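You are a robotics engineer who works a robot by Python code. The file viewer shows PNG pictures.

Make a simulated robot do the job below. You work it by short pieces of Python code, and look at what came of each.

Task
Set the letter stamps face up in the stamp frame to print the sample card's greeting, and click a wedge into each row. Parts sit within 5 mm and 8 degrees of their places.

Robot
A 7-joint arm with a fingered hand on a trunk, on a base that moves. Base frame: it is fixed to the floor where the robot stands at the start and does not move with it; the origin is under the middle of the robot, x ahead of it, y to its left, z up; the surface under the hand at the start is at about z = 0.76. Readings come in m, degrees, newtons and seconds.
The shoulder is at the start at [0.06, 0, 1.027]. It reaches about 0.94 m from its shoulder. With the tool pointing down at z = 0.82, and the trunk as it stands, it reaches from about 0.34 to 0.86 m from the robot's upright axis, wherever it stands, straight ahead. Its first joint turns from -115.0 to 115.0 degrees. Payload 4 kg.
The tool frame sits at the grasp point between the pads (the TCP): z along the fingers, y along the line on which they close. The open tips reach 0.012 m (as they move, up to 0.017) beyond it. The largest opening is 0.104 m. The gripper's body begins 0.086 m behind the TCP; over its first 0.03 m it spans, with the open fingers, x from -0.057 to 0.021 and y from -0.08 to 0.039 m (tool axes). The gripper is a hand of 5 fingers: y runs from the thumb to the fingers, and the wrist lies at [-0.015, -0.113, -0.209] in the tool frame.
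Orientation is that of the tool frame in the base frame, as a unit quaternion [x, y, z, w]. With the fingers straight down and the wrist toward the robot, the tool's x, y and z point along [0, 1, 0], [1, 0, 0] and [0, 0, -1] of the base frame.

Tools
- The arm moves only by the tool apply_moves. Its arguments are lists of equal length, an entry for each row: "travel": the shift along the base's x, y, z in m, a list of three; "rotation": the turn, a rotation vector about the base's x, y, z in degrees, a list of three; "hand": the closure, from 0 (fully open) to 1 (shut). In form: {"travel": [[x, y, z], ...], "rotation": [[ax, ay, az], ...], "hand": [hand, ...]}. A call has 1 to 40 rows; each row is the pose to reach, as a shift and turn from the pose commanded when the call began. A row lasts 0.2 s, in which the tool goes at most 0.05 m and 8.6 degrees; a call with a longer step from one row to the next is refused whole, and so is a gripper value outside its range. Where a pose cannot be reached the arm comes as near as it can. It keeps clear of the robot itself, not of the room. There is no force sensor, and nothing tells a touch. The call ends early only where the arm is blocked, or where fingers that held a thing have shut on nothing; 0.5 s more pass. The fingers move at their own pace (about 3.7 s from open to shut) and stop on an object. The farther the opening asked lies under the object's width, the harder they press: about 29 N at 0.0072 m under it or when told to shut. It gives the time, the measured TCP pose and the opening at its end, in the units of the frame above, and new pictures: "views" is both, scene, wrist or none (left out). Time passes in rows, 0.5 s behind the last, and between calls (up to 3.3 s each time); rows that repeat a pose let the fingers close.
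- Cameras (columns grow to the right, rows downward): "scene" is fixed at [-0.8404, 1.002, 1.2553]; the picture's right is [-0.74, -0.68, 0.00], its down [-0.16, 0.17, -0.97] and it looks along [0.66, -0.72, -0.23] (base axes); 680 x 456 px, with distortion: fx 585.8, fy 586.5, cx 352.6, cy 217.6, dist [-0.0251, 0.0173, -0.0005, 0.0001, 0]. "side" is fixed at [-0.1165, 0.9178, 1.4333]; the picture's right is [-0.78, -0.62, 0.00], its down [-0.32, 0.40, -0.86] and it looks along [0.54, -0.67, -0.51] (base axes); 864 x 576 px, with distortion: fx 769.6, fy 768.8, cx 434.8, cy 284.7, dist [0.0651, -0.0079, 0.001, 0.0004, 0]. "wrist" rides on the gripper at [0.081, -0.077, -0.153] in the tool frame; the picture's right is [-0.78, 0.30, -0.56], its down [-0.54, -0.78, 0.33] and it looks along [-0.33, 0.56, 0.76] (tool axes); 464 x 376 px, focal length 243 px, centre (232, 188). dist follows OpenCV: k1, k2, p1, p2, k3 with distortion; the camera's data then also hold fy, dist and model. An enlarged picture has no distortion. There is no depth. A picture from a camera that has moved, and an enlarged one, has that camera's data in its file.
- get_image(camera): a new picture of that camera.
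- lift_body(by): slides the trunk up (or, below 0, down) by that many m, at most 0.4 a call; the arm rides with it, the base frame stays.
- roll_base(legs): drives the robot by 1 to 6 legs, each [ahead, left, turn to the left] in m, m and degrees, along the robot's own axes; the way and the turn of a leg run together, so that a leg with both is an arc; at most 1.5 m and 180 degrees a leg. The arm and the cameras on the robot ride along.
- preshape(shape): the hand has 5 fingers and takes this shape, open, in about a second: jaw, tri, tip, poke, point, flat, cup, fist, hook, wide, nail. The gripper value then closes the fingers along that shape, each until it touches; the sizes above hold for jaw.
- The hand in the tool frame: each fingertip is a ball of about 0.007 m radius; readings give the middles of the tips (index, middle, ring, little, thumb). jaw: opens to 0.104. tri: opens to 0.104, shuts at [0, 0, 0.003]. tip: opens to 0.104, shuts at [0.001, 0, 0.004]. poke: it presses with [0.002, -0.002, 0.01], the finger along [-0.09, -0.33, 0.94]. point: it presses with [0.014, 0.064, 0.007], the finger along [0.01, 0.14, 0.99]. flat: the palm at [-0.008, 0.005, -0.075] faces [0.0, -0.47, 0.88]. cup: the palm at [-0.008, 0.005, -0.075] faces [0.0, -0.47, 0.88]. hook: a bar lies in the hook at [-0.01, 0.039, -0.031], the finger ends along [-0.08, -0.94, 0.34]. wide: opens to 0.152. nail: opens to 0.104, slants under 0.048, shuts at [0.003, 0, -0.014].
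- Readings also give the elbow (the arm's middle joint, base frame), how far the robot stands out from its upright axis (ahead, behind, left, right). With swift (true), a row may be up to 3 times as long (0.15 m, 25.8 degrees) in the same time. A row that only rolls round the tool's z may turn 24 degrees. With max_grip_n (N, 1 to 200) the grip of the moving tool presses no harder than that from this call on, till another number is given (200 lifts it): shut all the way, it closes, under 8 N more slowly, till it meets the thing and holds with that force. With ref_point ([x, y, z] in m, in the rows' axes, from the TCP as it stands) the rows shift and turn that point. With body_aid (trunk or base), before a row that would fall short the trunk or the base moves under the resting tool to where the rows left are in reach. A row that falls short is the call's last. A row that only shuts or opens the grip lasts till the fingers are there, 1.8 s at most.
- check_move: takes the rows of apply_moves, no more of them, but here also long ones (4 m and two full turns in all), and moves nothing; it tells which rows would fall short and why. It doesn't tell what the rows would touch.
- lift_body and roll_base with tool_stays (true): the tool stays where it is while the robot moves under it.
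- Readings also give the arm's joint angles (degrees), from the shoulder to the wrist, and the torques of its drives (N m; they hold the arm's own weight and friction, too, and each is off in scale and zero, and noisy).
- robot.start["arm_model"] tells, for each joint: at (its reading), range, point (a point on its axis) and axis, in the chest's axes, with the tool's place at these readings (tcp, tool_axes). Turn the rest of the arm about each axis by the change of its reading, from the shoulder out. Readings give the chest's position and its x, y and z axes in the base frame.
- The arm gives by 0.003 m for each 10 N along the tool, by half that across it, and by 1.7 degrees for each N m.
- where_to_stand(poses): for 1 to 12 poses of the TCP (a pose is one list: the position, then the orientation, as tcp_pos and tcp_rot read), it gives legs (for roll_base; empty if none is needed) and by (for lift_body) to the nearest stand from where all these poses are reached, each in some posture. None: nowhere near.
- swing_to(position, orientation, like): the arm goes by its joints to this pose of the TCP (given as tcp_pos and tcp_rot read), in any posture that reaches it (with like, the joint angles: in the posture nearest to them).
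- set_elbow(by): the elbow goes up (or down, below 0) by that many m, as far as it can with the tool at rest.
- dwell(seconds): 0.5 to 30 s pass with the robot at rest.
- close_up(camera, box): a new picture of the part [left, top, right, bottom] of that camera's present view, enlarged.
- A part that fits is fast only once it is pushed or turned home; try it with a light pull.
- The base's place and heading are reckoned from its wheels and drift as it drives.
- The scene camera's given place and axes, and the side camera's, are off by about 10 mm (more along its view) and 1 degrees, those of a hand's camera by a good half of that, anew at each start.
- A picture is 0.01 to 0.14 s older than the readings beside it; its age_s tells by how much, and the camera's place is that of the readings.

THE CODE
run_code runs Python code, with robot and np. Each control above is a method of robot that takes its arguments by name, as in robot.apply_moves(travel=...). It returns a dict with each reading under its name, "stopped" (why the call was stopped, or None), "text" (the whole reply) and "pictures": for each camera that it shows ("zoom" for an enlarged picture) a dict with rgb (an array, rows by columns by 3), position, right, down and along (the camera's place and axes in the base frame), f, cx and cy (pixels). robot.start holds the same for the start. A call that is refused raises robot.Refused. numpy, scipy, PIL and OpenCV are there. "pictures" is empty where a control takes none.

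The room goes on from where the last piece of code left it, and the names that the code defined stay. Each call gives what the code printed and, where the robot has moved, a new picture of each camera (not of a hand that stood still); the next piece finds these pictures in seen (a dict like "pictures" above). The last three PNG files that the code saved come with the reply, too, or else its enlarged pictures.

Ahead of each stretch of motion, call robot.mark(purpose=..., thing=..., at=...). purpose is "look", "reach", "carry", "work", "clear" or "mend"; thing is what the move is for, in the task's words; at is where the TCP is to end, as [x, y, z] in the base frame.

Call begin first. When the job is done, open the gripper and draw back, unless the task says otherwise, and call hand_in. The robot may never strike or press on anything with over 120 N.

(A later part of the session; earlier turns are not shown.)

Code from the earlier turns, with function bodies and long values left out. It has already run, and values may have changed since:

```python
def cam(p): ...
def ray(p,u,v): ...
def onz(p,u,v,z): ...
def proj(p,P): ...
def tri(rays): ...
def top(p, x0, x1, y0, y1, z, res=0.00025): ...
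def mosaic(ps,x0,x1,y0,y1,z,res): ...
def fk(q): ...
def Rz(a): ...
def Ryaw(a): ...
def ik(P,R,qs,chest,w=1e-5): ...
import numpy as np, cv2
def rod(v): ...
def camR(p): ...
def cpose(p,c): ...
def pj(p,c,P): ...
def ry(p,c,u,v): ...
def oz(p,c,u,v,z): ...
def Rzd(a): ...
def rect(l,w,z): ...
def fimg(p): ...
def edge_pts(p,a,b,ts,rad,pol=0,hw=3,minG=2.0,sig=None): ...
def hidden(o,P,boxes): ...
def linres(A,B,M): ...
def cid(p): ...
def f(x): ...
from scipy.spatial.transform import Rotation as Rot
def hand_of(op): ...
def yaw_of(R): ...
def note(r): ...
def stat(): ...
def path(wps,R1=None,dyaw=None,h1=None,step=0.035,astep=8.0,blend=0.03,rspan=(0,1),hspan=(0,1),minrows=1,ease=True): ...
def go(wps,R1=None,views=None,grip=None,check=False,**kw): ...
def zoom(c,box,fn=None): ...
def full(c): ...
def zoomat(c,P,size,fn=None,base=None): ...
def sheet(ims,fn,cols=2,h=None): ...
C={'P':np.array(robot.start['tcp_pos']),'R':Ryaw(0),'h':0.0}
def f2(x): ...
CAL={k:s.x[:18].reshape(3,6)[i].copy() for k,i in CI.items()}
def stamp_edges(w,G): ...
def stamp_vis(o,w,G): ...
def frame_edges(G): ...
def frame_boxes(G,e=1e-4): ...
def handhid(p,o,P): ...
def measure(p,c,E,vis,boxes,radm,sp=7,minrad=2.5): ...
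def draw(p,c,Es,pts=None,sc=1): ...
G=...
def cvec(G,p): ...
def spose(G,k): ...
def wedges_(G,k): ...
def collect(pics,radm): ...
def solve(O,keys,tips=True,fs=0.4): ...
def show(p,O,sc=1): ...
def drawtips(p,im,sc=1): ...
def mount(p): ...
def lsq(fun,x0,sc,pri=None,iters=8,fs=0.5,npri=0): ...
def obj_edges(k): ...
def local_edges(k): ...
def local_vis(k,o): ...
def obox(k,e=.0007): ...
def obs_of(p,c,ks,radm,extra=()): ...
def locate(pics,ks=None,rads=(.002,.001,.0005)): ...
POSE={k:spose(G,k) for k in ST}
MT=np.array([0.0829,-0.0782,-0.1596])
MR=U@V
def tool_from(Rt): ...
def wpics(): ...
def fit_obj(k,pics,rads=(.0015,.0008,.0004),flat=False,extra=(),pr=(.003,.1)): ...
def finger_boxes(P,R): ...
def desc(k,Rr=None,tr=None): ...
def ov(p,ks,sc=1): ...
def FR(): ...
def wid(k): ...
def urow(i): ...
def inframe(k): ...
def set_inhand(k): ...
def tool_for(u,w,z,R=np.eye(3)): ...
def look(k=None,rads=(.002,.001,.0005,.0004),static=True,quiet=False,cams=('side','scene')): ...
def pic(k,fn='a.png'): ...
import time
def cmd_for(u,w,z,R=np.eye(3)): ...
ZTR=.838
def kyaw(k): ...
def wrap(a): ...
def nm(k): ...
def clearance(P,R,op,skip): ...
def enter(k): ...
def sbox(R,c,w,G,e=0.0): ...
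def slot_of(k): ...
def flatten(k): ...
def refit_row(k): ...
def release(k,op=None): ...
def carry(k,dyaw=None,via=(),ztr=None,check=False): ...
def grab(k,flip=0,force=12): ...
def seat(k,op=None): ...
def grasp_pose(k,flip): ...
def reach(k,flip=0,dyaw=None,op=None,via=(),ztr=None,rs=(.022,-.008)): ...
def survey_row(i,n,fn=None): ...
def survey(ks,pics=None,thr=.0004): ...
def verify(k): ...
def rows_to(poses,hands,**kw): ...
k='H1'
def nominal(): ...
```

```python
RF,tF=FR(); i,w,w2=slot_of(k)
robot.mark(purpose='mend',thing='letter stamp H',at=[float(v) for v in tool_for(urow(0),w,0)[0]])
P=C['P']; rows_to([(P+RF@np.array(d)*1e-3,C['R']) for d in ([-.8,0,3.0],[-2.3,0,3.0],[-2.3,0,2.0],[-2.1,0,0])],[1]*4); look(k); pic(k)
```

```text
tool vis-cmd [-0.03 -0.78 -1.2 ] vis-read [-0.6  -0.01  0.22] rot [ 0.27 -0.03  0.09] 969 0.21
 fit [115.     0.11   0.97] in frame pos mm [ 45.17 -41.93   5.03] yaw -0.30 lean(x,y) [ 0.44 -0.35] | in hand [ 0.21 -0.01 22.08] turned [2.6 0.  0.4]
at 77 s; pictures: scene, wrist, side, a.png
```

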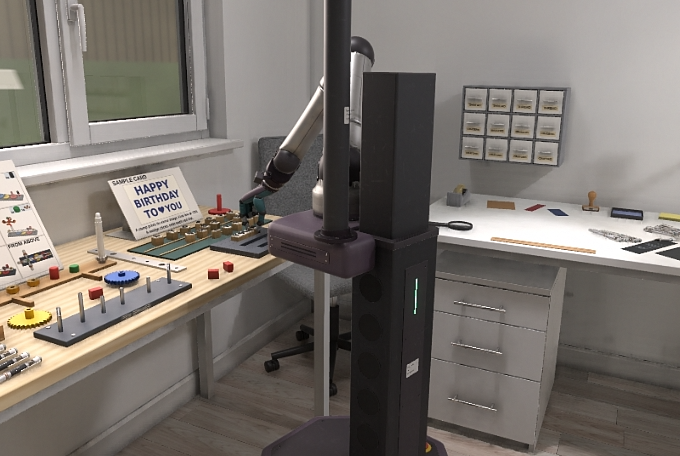

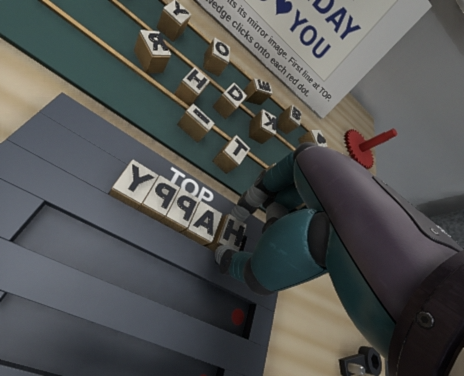

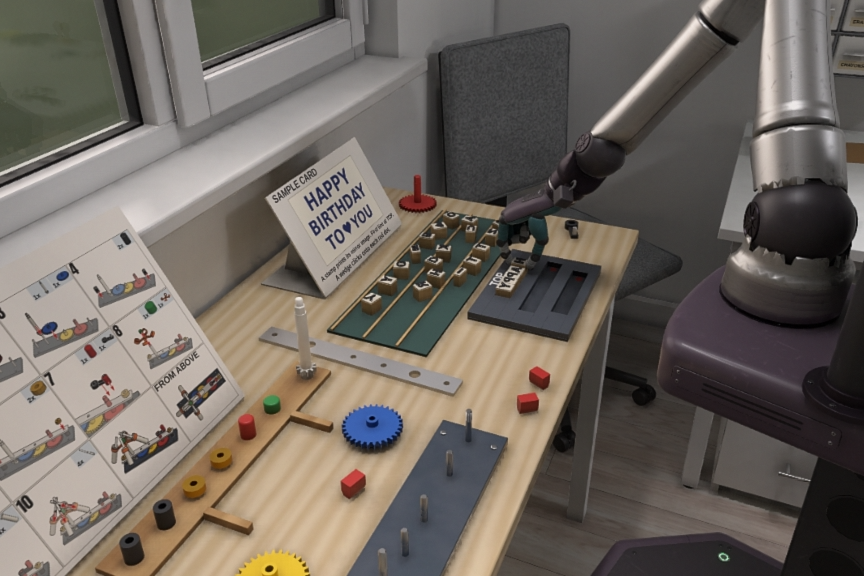

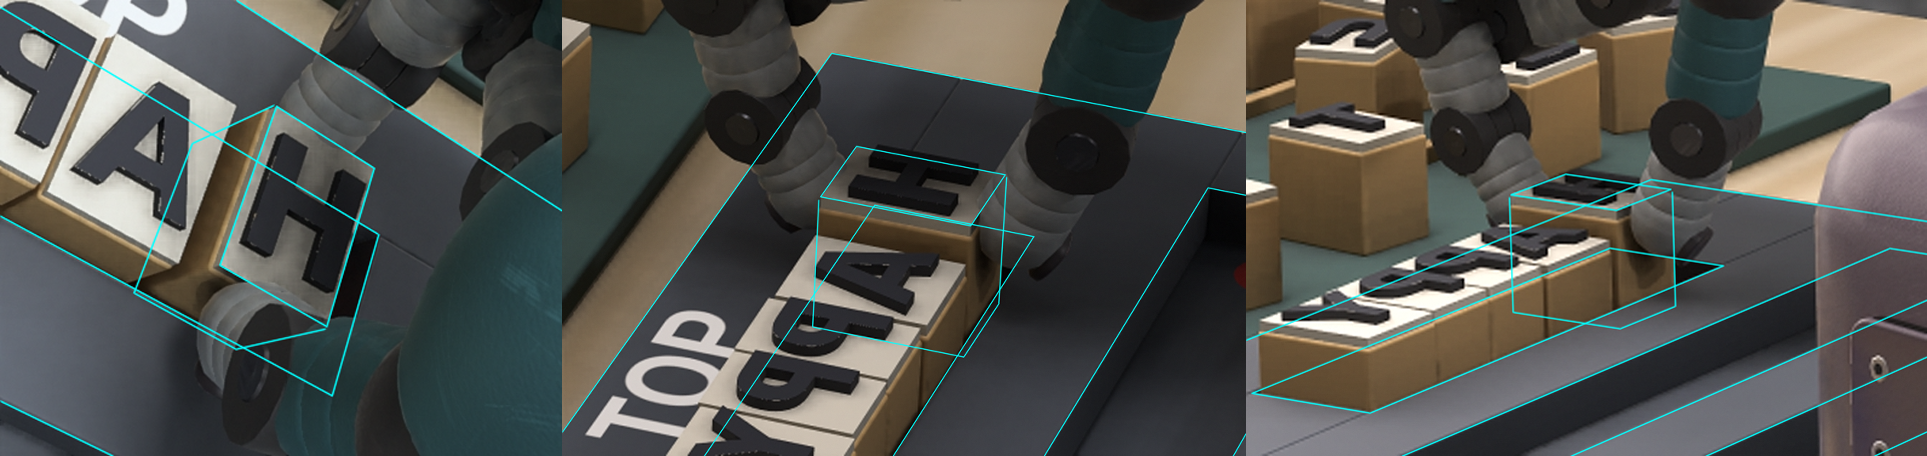

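```python
src8='''
EM=np.array([-.0001,-.00095,-.0003])
def epred(a=.55): return EM+a*(C['Pv']-C['P']-EM)
def cmd_for(u,w,z,R=np.eye(3),a=.55):
    P,Rt=tool_for(u,w,z,R); return P-epred(a),rod(-.5*Rot.from_matrix(C['Rv']@C['R'].T).as_rotvec())@Rt
def side_of(): return 1 if C['ih'][0][1,0]>-.5 else -1
def tilted(i,w,th,d,ze):
    s=side_of(); R=rod([0,np.radians(s*th),0]); c=np.array([urow(i)+s*(.0136-d*1e-3),w,ze*1e-3])-R@[s*.013,0,0]
    return c[0],c[1],c[2],R
def carry(k,dyaw=None,via=(),ztr=None,check=False,gap=0,rs=(.028,-.018)):
    i,w,w2=slot_of(k); P,R=tool_for(*tilted(i,w2-gap-.003,7,1.8,13)); z=ztr or ZTR; P=P-EM
    P2=P+FR()[0]@[0,-.003,0]
    a=([[C['P'][0],C['P'][1],z]]+list(via)+[[P2[0],P2[1],z],P2+[0,0,.013],P],R); kw=dict(dyaw=dyaw,rspan=rs,blend=.02)
    t=go(*a,check=True,**kw)['text'].split('\\n')[0]
    if check or not t.startswith('every'): print(t); assert check; return
    robot.mark(purpose='carry',thing=nm(k),at=[float(v) for v in tool_for(urow(i),w-gap,0)[0]])
    go(*a,**kw); stat(); look(k); print(' aim u %.2f w %.2f (touch %.2f)'%(urow(i)*1e3,w*1e3,w2*1e3))
def enter(k,gap=0):
    i,w,w2=slot_of(k); assert C['q'][0]>50 and C['q'][2]>.55; w2-=gap
    R,t=inframe(k); assert abs(t[0]-urow(i))<.005 and np.degrees(Rot.from_matrix(R).magnitude())<11
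    rows_to([cmd_for(*tilted(i,w2-.0025,*a)) for a in ((7,1.8,11),(7,1.6,8.4),(6.5,0,7.8),(3.3,0,6.8),(0,.6,5))],[1]*5); look(k)
    R,t=inframe(k); assert t[2]<.007 and np.degrees(Rot.from_matrix(R).magnitude())<3.5,'not in'
def grab(k,flip=0,force=12):
    P,R=grasp_pose(k,flip); Pc=P-epred(); Rc=R; assert np.linalg.norm(Pc-P)<.005
    rows_to([(Pc+[0,0,.012],Rc),(Pc+[0,0,.003],Rc),(Pc,Rc),(Pc,Rc)],[C['h']]*3+[1.0],max_grip_n=force)
    C['held']=k; C['Pv'],C['Rv']=P,R; set_inhand(k); print('grip',C['r']['opening'],C['r']['fingertips'][0],C['r']['fingertips'][4]); look(k)
    assert .012<C['r']['opening']<.029 and C['q'][2]>.55; nominal()
def frame_check():
    H=[zoom('side',[460,240,610,345])]; g=dict(G); O=sum([obs_of(p,CAL[p['cam']],['F'],.001) for p in H],[])
    def f(x):
        g['Fx'],g['Fyy'],g['Fy']=x; E=frame_edges(g); r=[]
        for p,_,i,M in O: UV=pj(p,CAL[p['cam']],E); r.append(linres(UV[i,0],UV[i,1],M))
        return np.concatenate(r)
    x0=np.array([G['Fx'],G['Fyy'],G['Fy']]); x,r,_=lsq(f,x0,np.array([1e-3,1e-3,1])); print(' frame shift',np.round((x-x0)*[1e3,1e3,1],2),len(r),round(np.median(np.abs(r)),2)); return x
'''
open('pp2.py','w').write(src8); exec(src8)
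robot.mark(purpose='carry',thing='letter stamp H',at=[float(v) for v in tool_for(urow(0),w,0)[0]])
seat(k); pic(k)
k='Y2'; reach(k,0); frame_check(); survey_row(0,5); verify(k); grab(k,0); carry(k); pic(k,'b.png'); enter(k); pic(k,'c.png')
```

```text
tool vis-cmd [-0.12 -1.24 -0.94] vis-read [-0.73 -0.07 -0.75] rot [ 0.02  0.26 -0.24] 959 0.29
 fit [102.     0.07   0.98] in frame pos mm [ 44.86 -39.05   0.43] yaw -0.21 lean(x,y) [0.25 0.09] | in hand [ 0.17  0.05 22.11] turned [-0.  -0.1 -0.1]
 tool vis-cmd [ 0.17 -1.16 -0.97] vis-read [-0.84 -0.29 -0.59] rot [ 0.01  0.23 -0.25] 923 0.25
 fit [105.     0.11   0.95] in frame pos mm [ 45.18 -39.16   0.01] yaw -0.19 lean(x,y) [ 0.15 -0.06] | in hand [ 0.08  0.05 22.49] turned [-0.1  0.2 -0. ]
Y3 u44.5 w39.2(39.5) -0.3° n191 | P2 u45.2 w19.5(19.8) -0.0° n125 | P1 u45.4 w1.5(1.8) 0.1° n167 | A1 u44.8 w-18.5(-18.1) -0.3° n230 | H1 u45.2 w-39.2(-38.6) -0.1° n139
t 82.5 P [0.6332 0.1056 0.8099] err mm [ 1.  -1.1 -0.2] yaw 13.97 rot err [0.05 0.25 0.21] open 0.0349 q [-5.6, 43.1, 2.8, 95.7, 26.5, 5.1, -32.5] chest z 1.0273
 tool vis-cmd [ 0.75 -1.14 -0.98] vis-read [-0.28 -0.07 -0.74] rot [0.02 0.24 0.19] 609 0.13
 clearance (np.float64(9.2), 'R') [0.0004, 0.0252, 0.0041] [-0.0004, -0.0259, 0.0031]
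 frame shift [-0.06  0.16 -0.  ] 358 0.19
Y3 u44.5 w39.3(39.5) -0.4° n119 | P2 u45.2 w19.6(19.8) -0.2° n51 | P1 u45.4 w1.6(1.8) -0.1° n60 | A1 u44.9 w-18.4(-18.1) -0.3° n70 | H1 u45.3 w-39.1(-38.6) -0.3° n57
 target Y2 moved [0. 0.] -0.1 deg [298.     0.19   0.94]
grip 0.0226 [0.0005, 0.0163, 0.0043] [0.0, -0.0193, 0.002]
 tool vis-cmd [ 0.06 -0.61 -0.69] vis-read [-0.32 -1.84  0.42] rot [0.03 0.26 0.26] 441 0.18
 fit [265.     0.44   0.84] in frame pos mm [231.48  96.97   1.66] yaw -0.79 lean(x,y) [-0.43  0.16] | in hand [ 0.18 -0.34 21.05] turned [-0.7 -0.2 -1. ]
t 87.5 P [0.4136 0.0121 0.8016] err mm [-2.2 -0.4 -0.5] yaw 15.96 rot err [-0.08 -0.05  0.26] open 0.0214 q [35.9, 27.8, 33.3, 133.8, 25.3, -6.0, -51.1] chest z 1.0277
 tool vis-cmd [-1.7  -1.04  0.16] vis-read [ 0.54 -0.68  0.67] rot [-0.13 -0.03  0.08] 405 0.32
 fit [269.     0.23   0.8 ] in frame pos mm [-6.72 65.03 14.83] yaw -0.79 lean(x,y) [ 6.5  -0.45] | in hand [ 1.55 -0.51 21.25] turned [-0.5  0.6  0.8]
 aim u -4.07 w 66.34 (touch 66.44)
 tool vis-cmd [-0.26 -1.55 -0.33] vis-read [0.46 0.07 0.19] rot [-0.13  0.09  0.05] 408 0.2
 fit [191.     0.11   0.96] in frame pos mm [-3.41 62.83  4.24] yaw -0.04 lean(x,y) [0.08 0.45] | in hand [ 1.19 -0.36 21.73] turned [-0.  -0.4  0.1]
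at 89 s; pictures: scene, wrist, side, a.png, b.png, c.png
```

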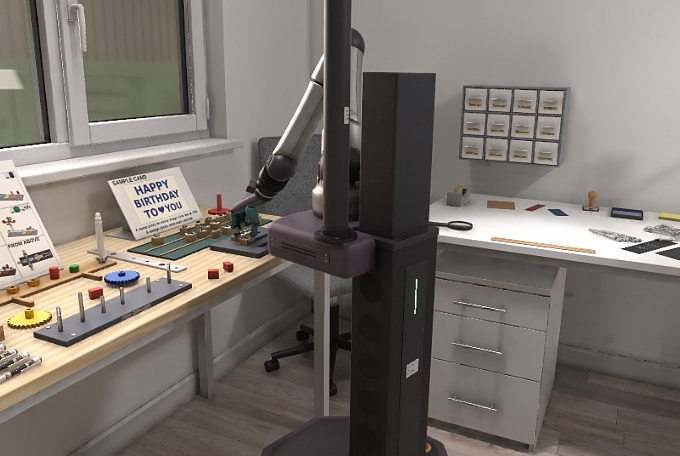

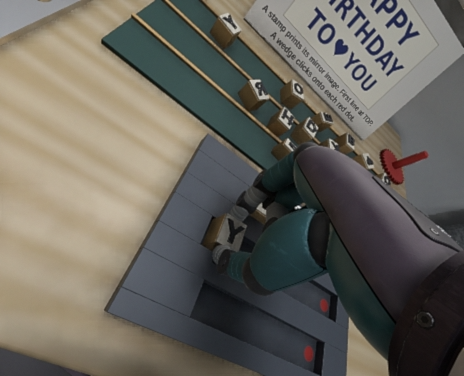

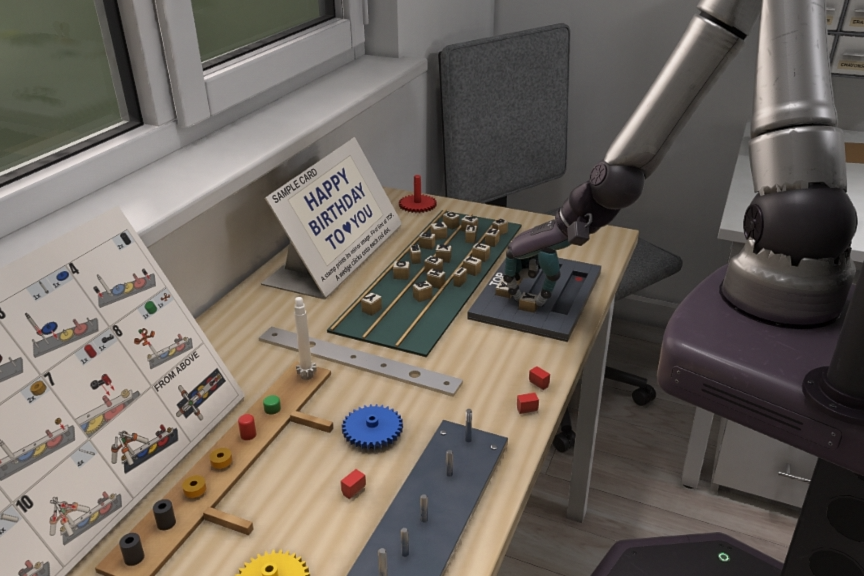

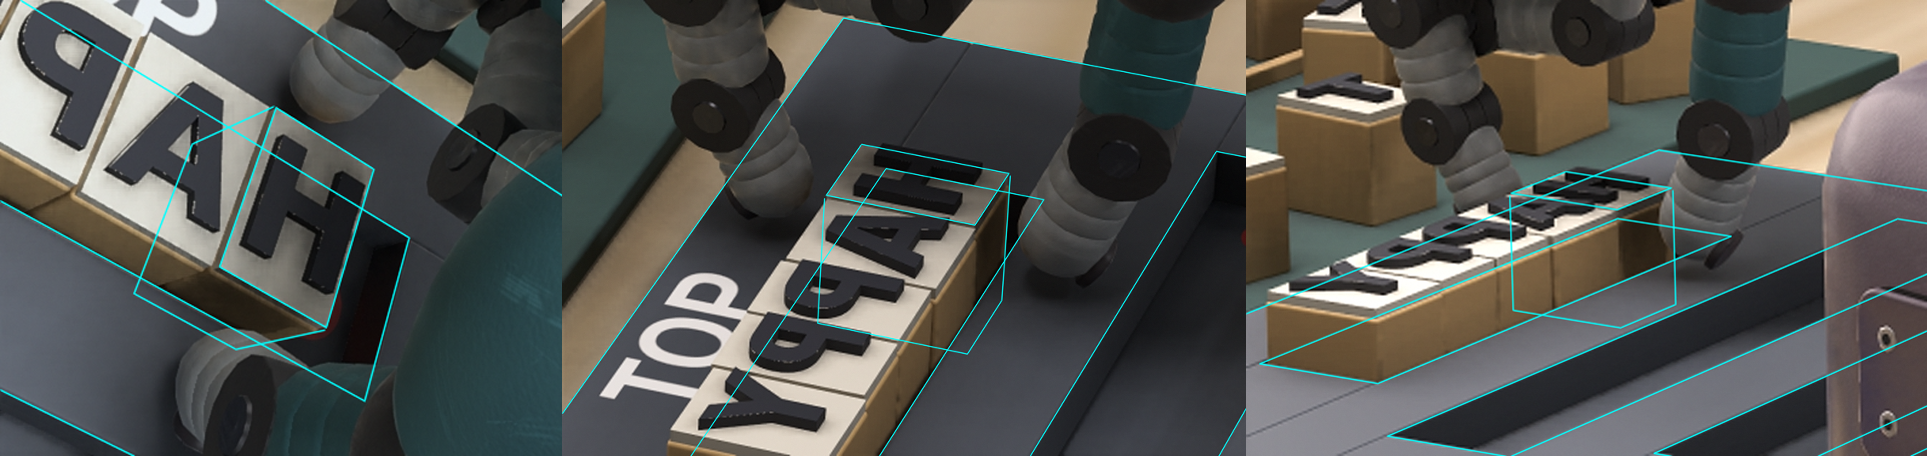

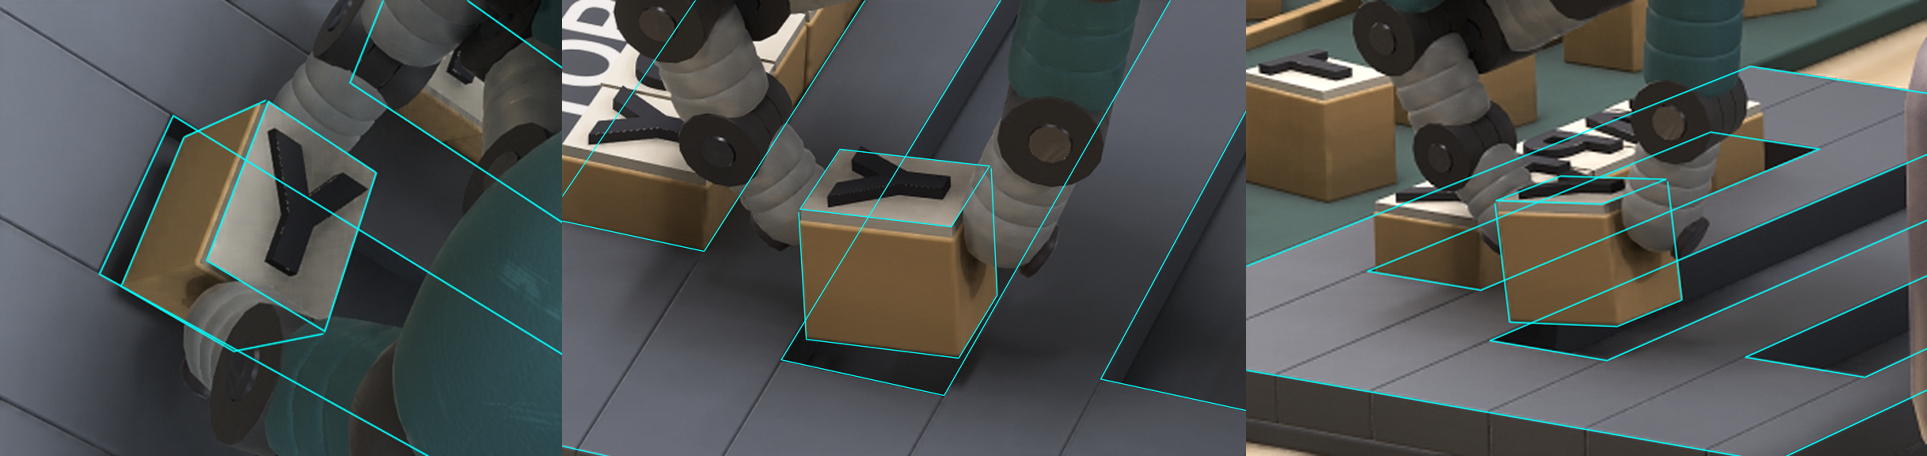

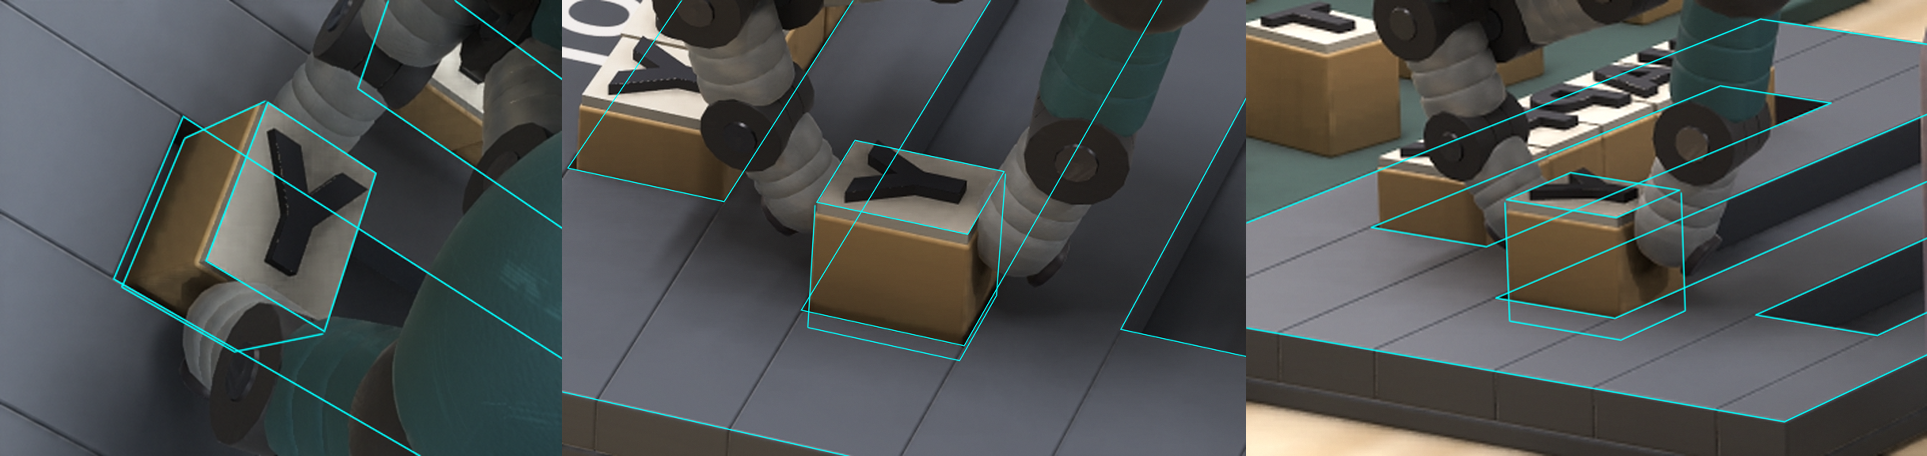

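```python
OPEN=.033
seat(k); pic(k)
k='A2'; survey([k])
for fl in (.5,-.5):
    P,R=grasp_pose(k,fl)
    for off in (0,.002,.004): print(fl,off,clearance(P+POSE[k][0]@[off,0,0],R,.029,k))
```

```text
tool vis-cmd [ 0.18 -4.23 -0.65] vis-read [ 1.37 -2.16 -0.79] rot [0.57 0.07 0.08] 326 0.36
 fit [115.     0.15   0.88] in frame pos mm [-3.35 62.73 -1.47] yaw 0.20 lean(x,y) [-0.39 -0.46] | in hand [ 0.25  0.75 23.47] turned [-0.2 -0.2 -0.1]
Traceback (most recent call last):
  File "code34", line 2, in <module>
    seat(k); pic(k)
    ~~~~^^^
  File "code25", line 5, in seat
    R,t=inframe(k); assert t[2]<.003 and abs(t[1]-w)<.0018,'not seated'
                           ^^^^^^^^^^^^^^^^^^^^^^^^^^^^^^^
AssertionError: not seated
at 90 s; pictures: scene, wrist, side, 419_zoom.png, 420_zoom.png, 421_zoom.png
```

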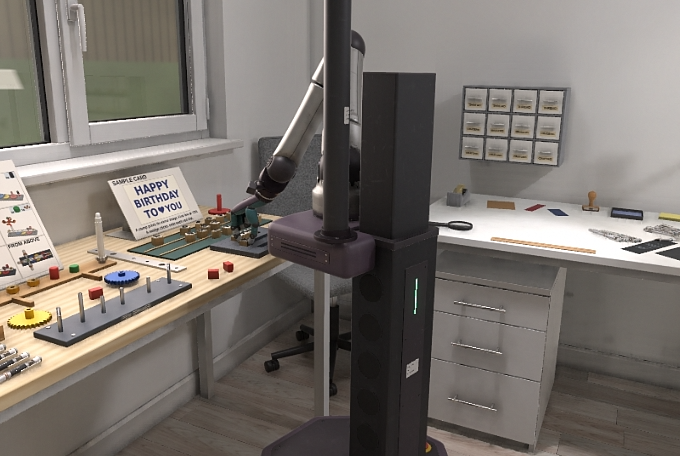

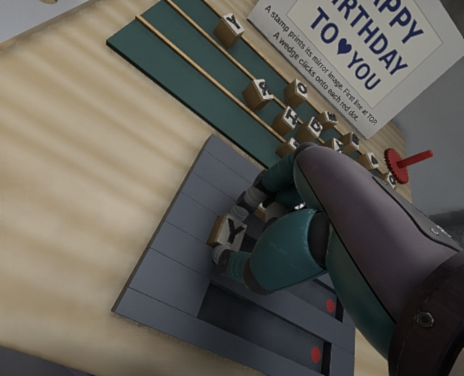

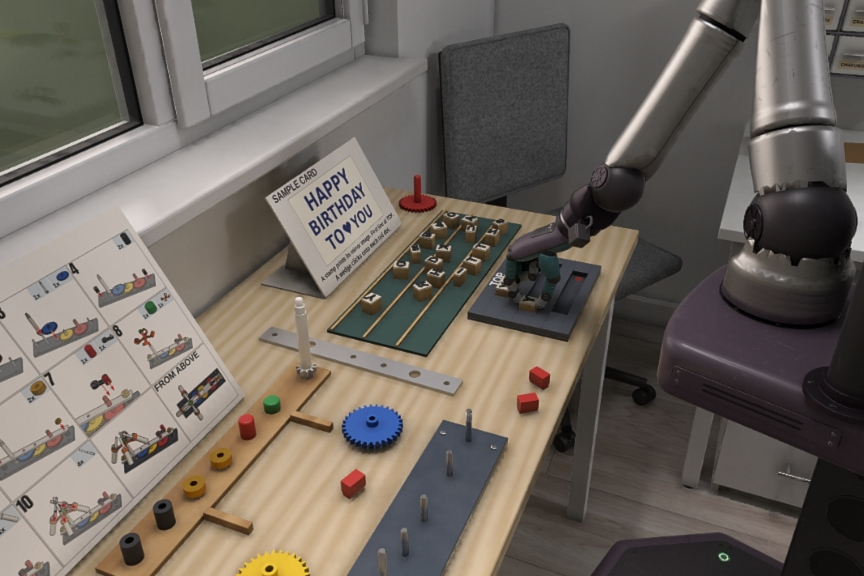

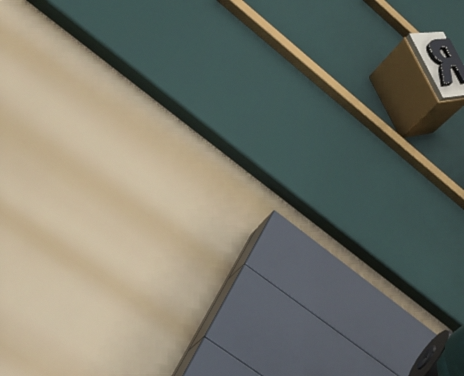

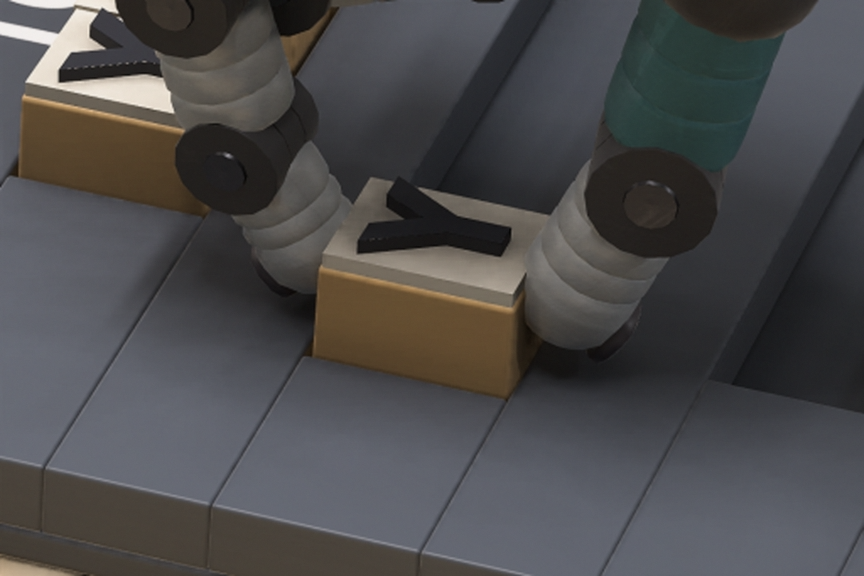

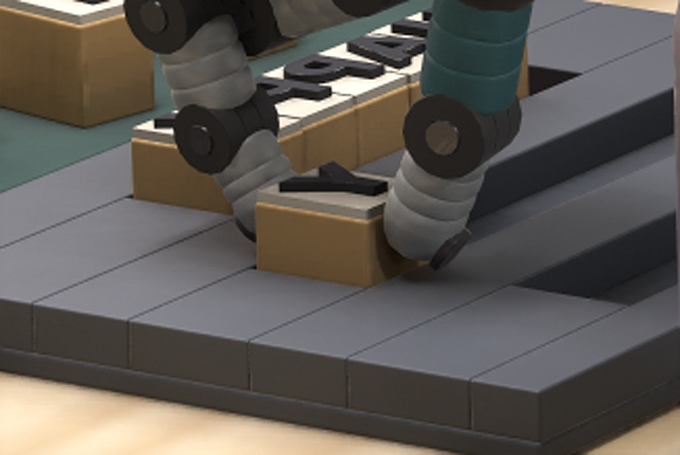

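```python
k='Y2'; frame_check(); stat()
sheet([ov(p,['F',k]) for p in C['W']],'a.png',3); pic(k,'b.png')
for p in C['W'][:1]: print(mount(p)[0], p['c']-CAL['wrist'])
```

```text
frame shift [-0.09  0.17  0.03] 295 0.19
t 90.0 P [0.4128 0.0123 0.7892] err mm [-1.2 -2.1  0.1] yaw 16.58 rot err [ 0.02  0.05 -0.  ] open 0.021 q [49.2, 37.3, 45.0, 137.6, 17.4, -18.9, -52.8] chest z 1.0276
[ 0.0809 -0.0758 -0.1524] [ 0.0019  0.0016  0.      0.0047 -0.004   0.0041]
at 90 s; pictures: a.png, b.png
```

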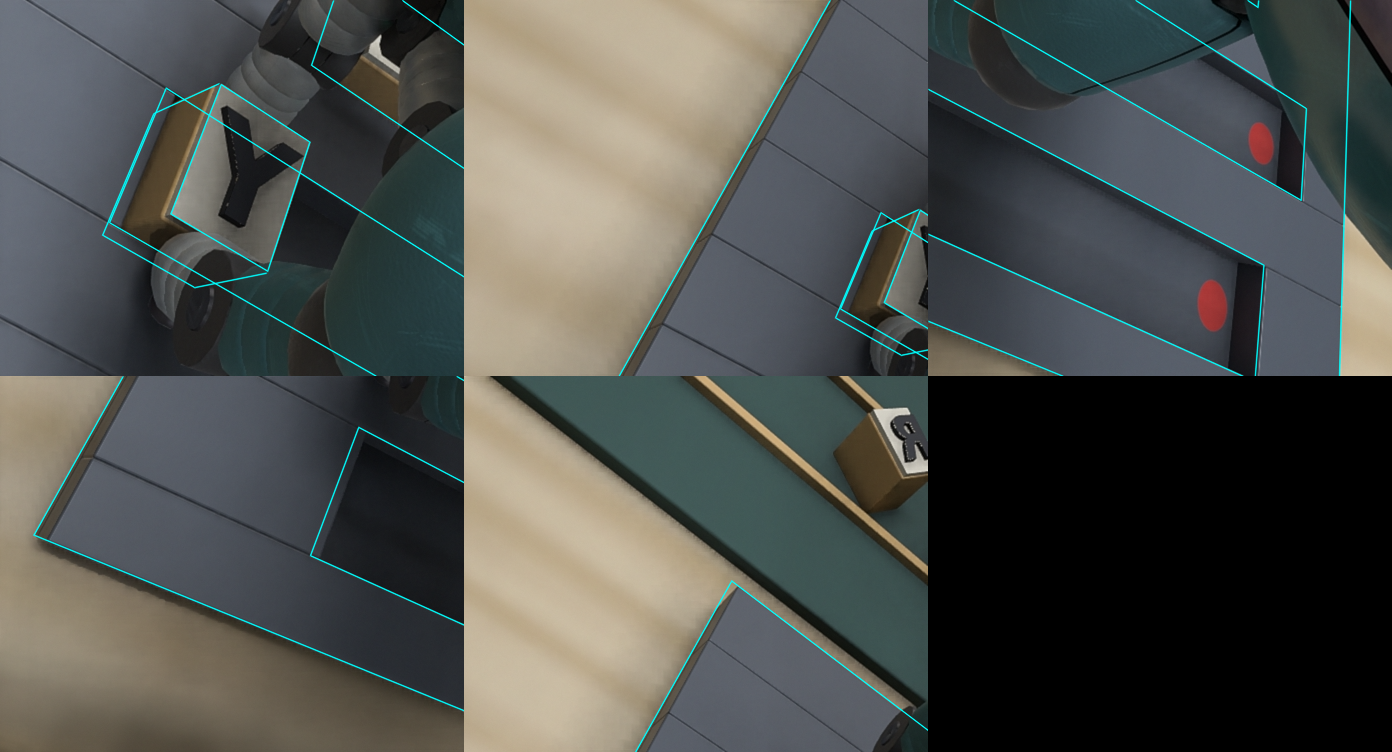

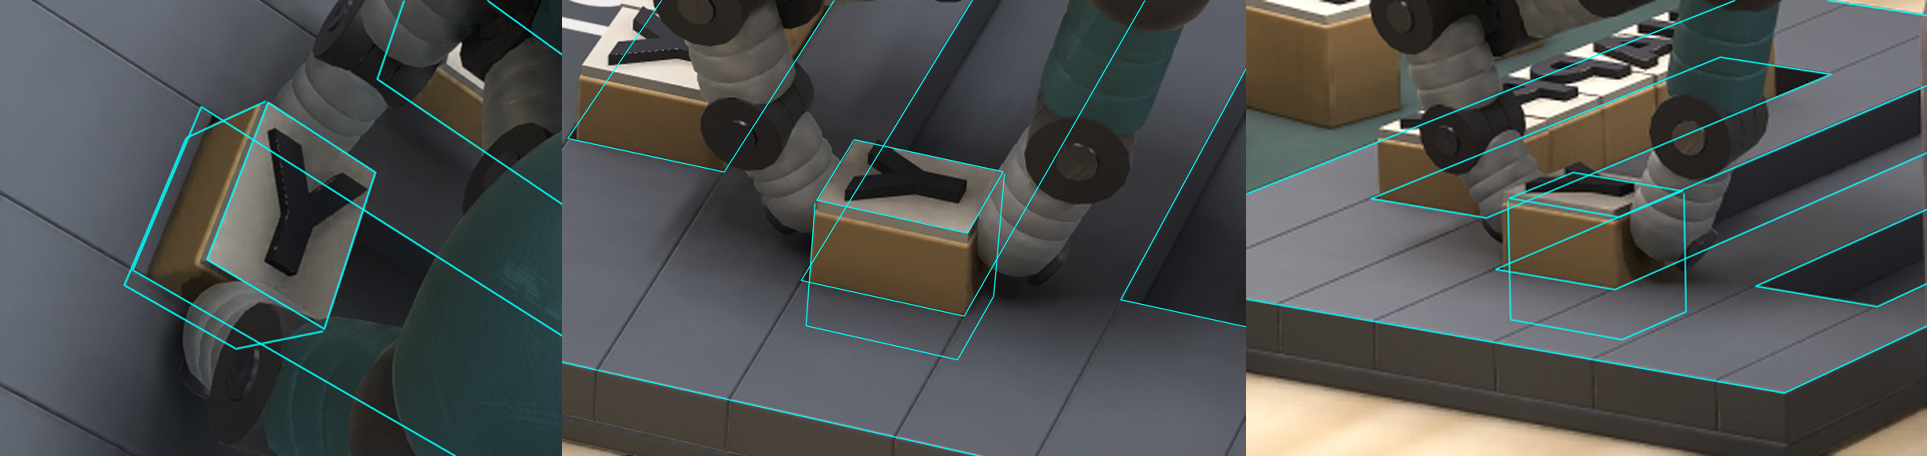

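```python
src9='''
def c_from_tool(p,P,R):
    Rc=R@MR; t=P+R@MT; R0_=camR(p); return np.r_[R0_.T@(t-np.array(p['position'])),Rot.from_matrix(R0_.T@Rc).as_rotvec()]
def inview(p,c,k):
    if k=='F': return True
    R,o=cpose(p,c); t=POSE[k][1]+[0,0,.012]; d=(t-o)@R[:,2]
    if d<.05: return False
    u,v=pj(p,c,t); m=.02*p['f']/d; H,W=p['rgb'].shape[:2]; return -m<u<W+m and -m<v<H+m
def locate(pics,ks=None):
    ks=ks or ['F']+[k for k in POSE if k!=C.get('held')]; E={k:obj_edges(k) for k in ks}; p0_=pics[0]
    st=[CAL['wrist'].copy(),c_from_tool(p0_,C['Pm'],C['Rm']),c_from_tool(p0_,C['P']+EM,C['R'])]
    c0=np.mean(st[:2],0); st=[np.mean(st,0)]+st; KS=[[k for k in ks if inview(p,c0,k)] for p in pics]; best=None; res=[]
    for n,c in enumerate(st+[c0]):
        for radm in ((.0012,.0007,.0004) if n<4 else (.0025,.001,.0004)):
            O=sum([obs_of(p,c,kk,radm) for p,kk in zip(pics,KS)],[])
            def f(x):
                r=[]
                for p,k,i,M in O: UV=pj(p,x,E[k]); r.append(linres(UV[i,0],UV[i,1],M))
                return np.concatenate(r+[(x-c0)/np.array([.001]*3+[.003]*3)])
            c,r,sd=lsq(f,c,np.full(6,1e-3),npri=6,iters=6)
        sc=np.sum(1/(1+(r/.5)**2)); res.append((sc,c,r))
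        if n>=1:
            res.sort(key=lambda a:-a[0])
            if np.abs(res[0][1]-res[1][1])[:3].max()<2e-4 and np.median(np.abs(res[0][2]))<.3: break
    sc,c,r=max(res,key=lambda a:a[0])
    for p in pics: p['c']=c
    return cpose(p0_,c),len(r),np.median(np.abs(r))
'''
open('loc2.py','w').write(src9); exec(src9)
FE=[0,1,2,3,4,5,6,7,12,13,14,15,20,21,22,23,28,29,30,31]
C['ih']=(np.round(C['ih'][0]),np.array([.0012,-.00036,.0217]))
t=time.time(); look(k); print(time.time()-t); pic(k)
```

```text
tool vis-cmd [-0.57 -1.79 -0.26] vis-read [ 0.62  0.28 -0.4 ] rot [0.19 0.05 0.04] 503 0.3
 fit [164.     0.15   0.99] in frame pos mm [-4.43 66.24  0.74] yaw -0.08 lean(x,y) [-0.21 -0.64] | in hand [ 1.38 -0.23 21.65] turned [-0.7  0.6  1. ]
7.041865348815918
at 90 s; pictures: a.png
```

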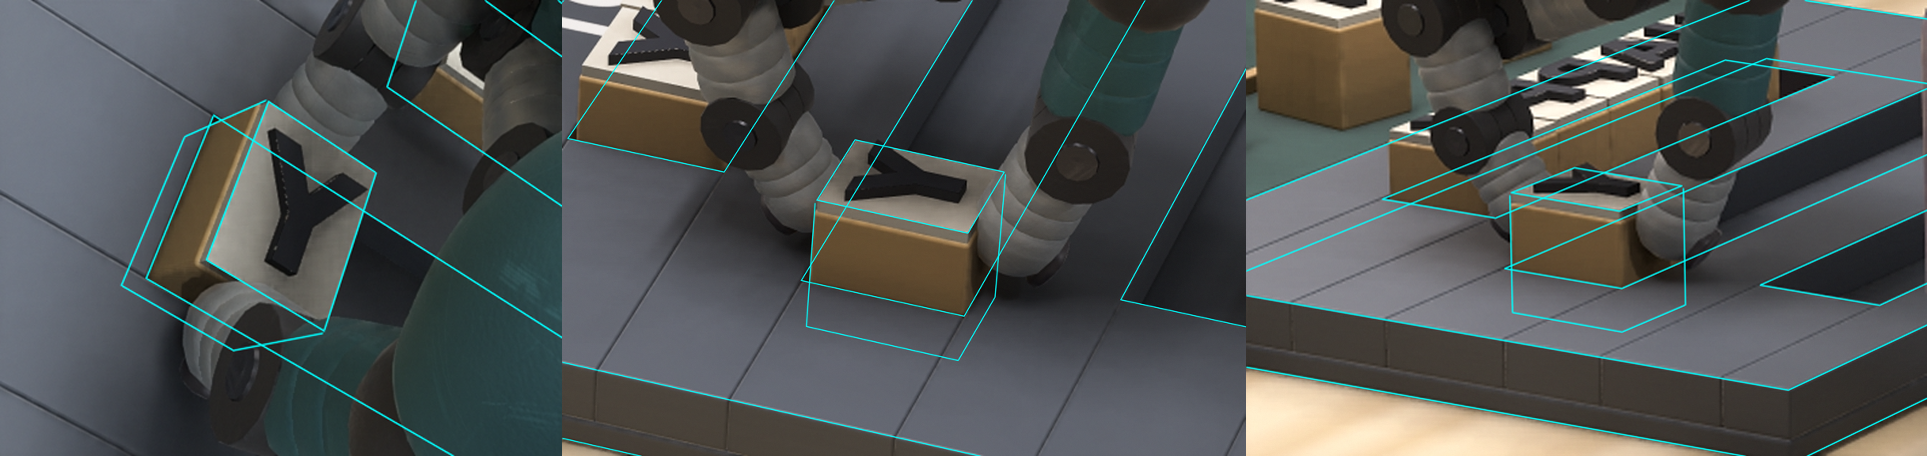

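```python
release(k); print(C['r']['fingertips']); pic(k)
k='A2'; survey([k])
for fl in (.5,-.5):
    P,R=grasp_pose(k,fl)
    for off in (0,.002,.004): print(fl,off,clearance(P+POSE[k][0]@[off,0,0],R,.029,k))
```

```text
tool vis-cmd [-0.57 -1.98 -0.35] vis-read [ 0.62  0.28 -0.39] rot [0.14 0.07 0.03] 505 0.3
 fit [213.     0.22   0.95] in frame pos mm [-4.35 65.42 -0.16] yaw -0.26 lean(x,y) [-0.1   0.05] | in hand [ 0.77 -0.09 22.45] turned [ 0.1 -0.6  0.2]
Y2 u-4.5 w65.6(66.3) -0.4° n239
[[0.0004, 0.0233, 0.0039], [-0.0087, -0.0043, -0.0492], [-0.0243, -0.0069, -0.0562], [-0.0364, -0.0074, -0.0633], [0.0008, -0.024, 0.0032]]
A2 moved mm [-0.   0.2] deg -0.1 [118.     0.12   0.96]
0.5 0 (np.float64(2.4), 'U')
0.5 0.002 (np.float64(4.3), 'U')
0.5 0.004 (np.float64(6.3), 'U')
-0.5 0 (np.float64(0.2), 'U')
-0.5 0.002 (np.float64(2.1), 'U')
-0.5 0.004 (np.float64(4.1), 'U')
at 91 s; pictures: scene, wrist, side, a.png
```

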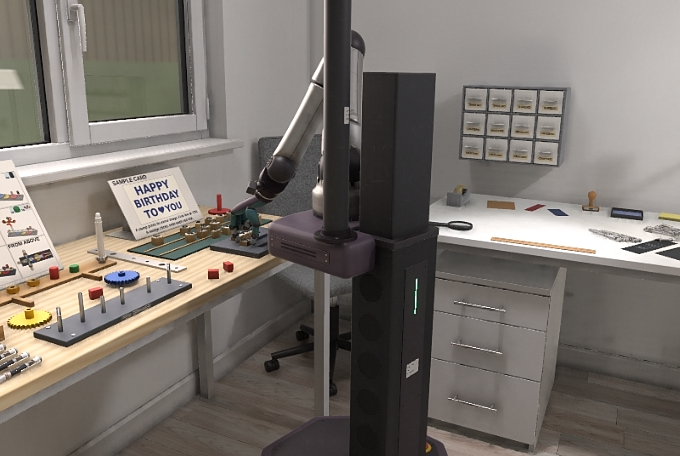

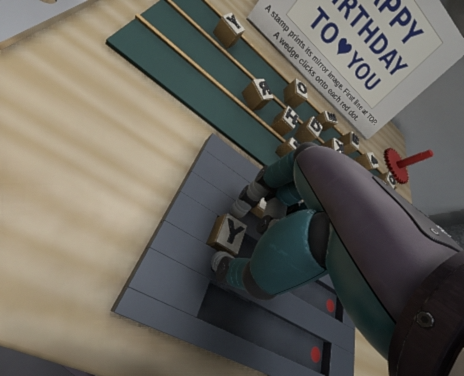

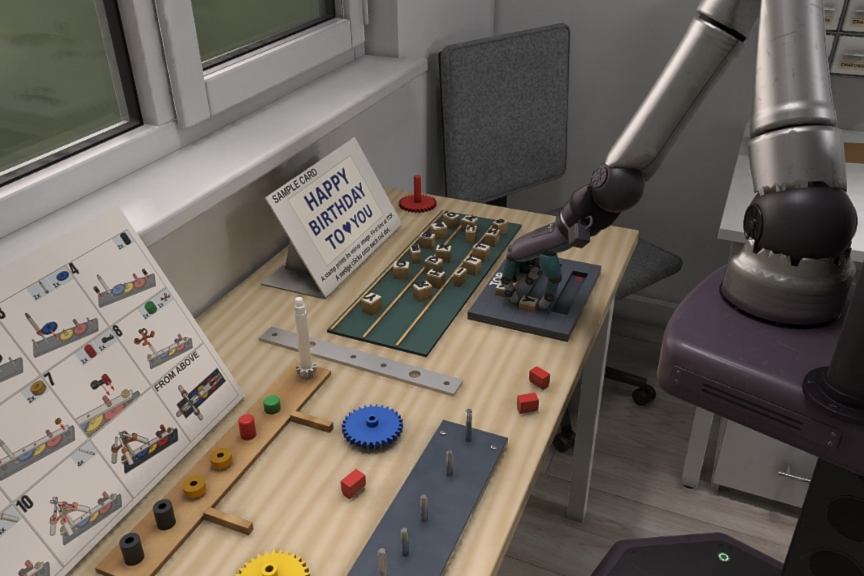

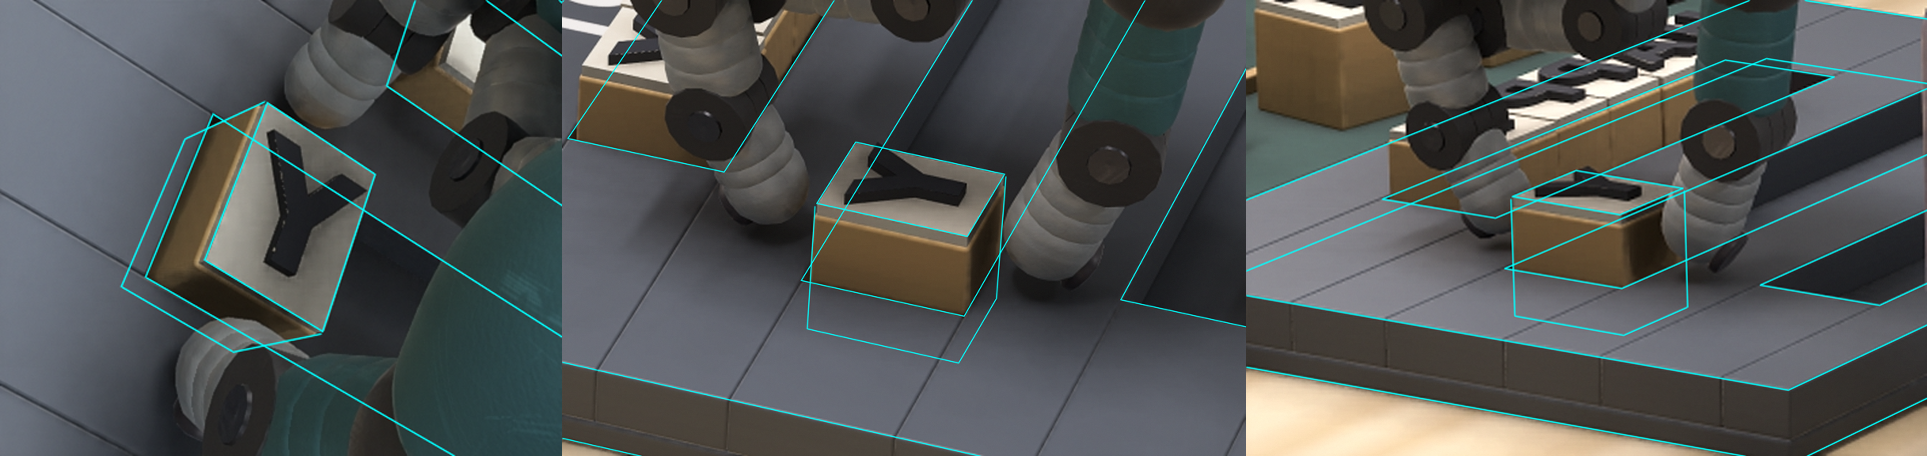

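```python
k='A2'; reach(k,.5,op=.029,ztr=.85,rs=(.025,-.025)); verify(k); grab(k,.5); pic(k); carry(k,gap=.024); pic(k,'b.png'); print(side_of(),C['ih'][0])
```

```text
t 95.5 P [ 0.6624 -0.164   0.8118] err mm [ 0.7 -1.2  1.7] yaw 98.83 rot err [-0.13  0.22  0.08] open 0.0282 q [31.2, 84.1, 51.3, 20.1, -17.8, 98.6, -113.7] chest z 1.0274
 tool vis-cmd [ 1.01 -1.89  0.41] vis-read [ 0.28 -0.65 -1.25] rot [-0.17  0.1  -0.01] 808 0.28
 clearance (np.float64(2.4), 'U') [0.0009, 0.0224, 0.0042] [-0.0001, -0.0222, 0.0035]
 target A2 moved [ 0.  -0.1] 0.1 deg [237.     0.13   0.95]
grip 0.0189 [-0.0009, 0.0155, 0.0036] [0.0007, -0.0147, 0.0044]
 tool vis-cmd [-0.11 -2.1  -1.09] vis-read [-0.32 -0.41  0.55] rot [-0.12  0.13 -0.07] 557 0.31
 fit [168.     1.12   0.47] in frame pos mm [ 187.01 -169.87    1.23] yaw -5.78 lean(x,y) [-3.52 -1.64] | in hand [-0.1   1.91 20.3 ] turned [-2.1 -3.5 -1.2]
Traceback (most recent call last):
  File "code38", line 1, in <module>
    k='A2'; reach(k,.5,op=.029,ztr=.85,rs=(.025,-.025)); verify(k); grab(k,.5); pic(k); carry(k,gap=.024); pic(k,'b.png'); print(side_of(),C['ih'][0])
                                                                    ~~~~^^^^^^
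AssertionError
at 98 s; pictures: scene, wrist, side, 454_zoom.png, 455_zoom.png, 456_zoom.png
```

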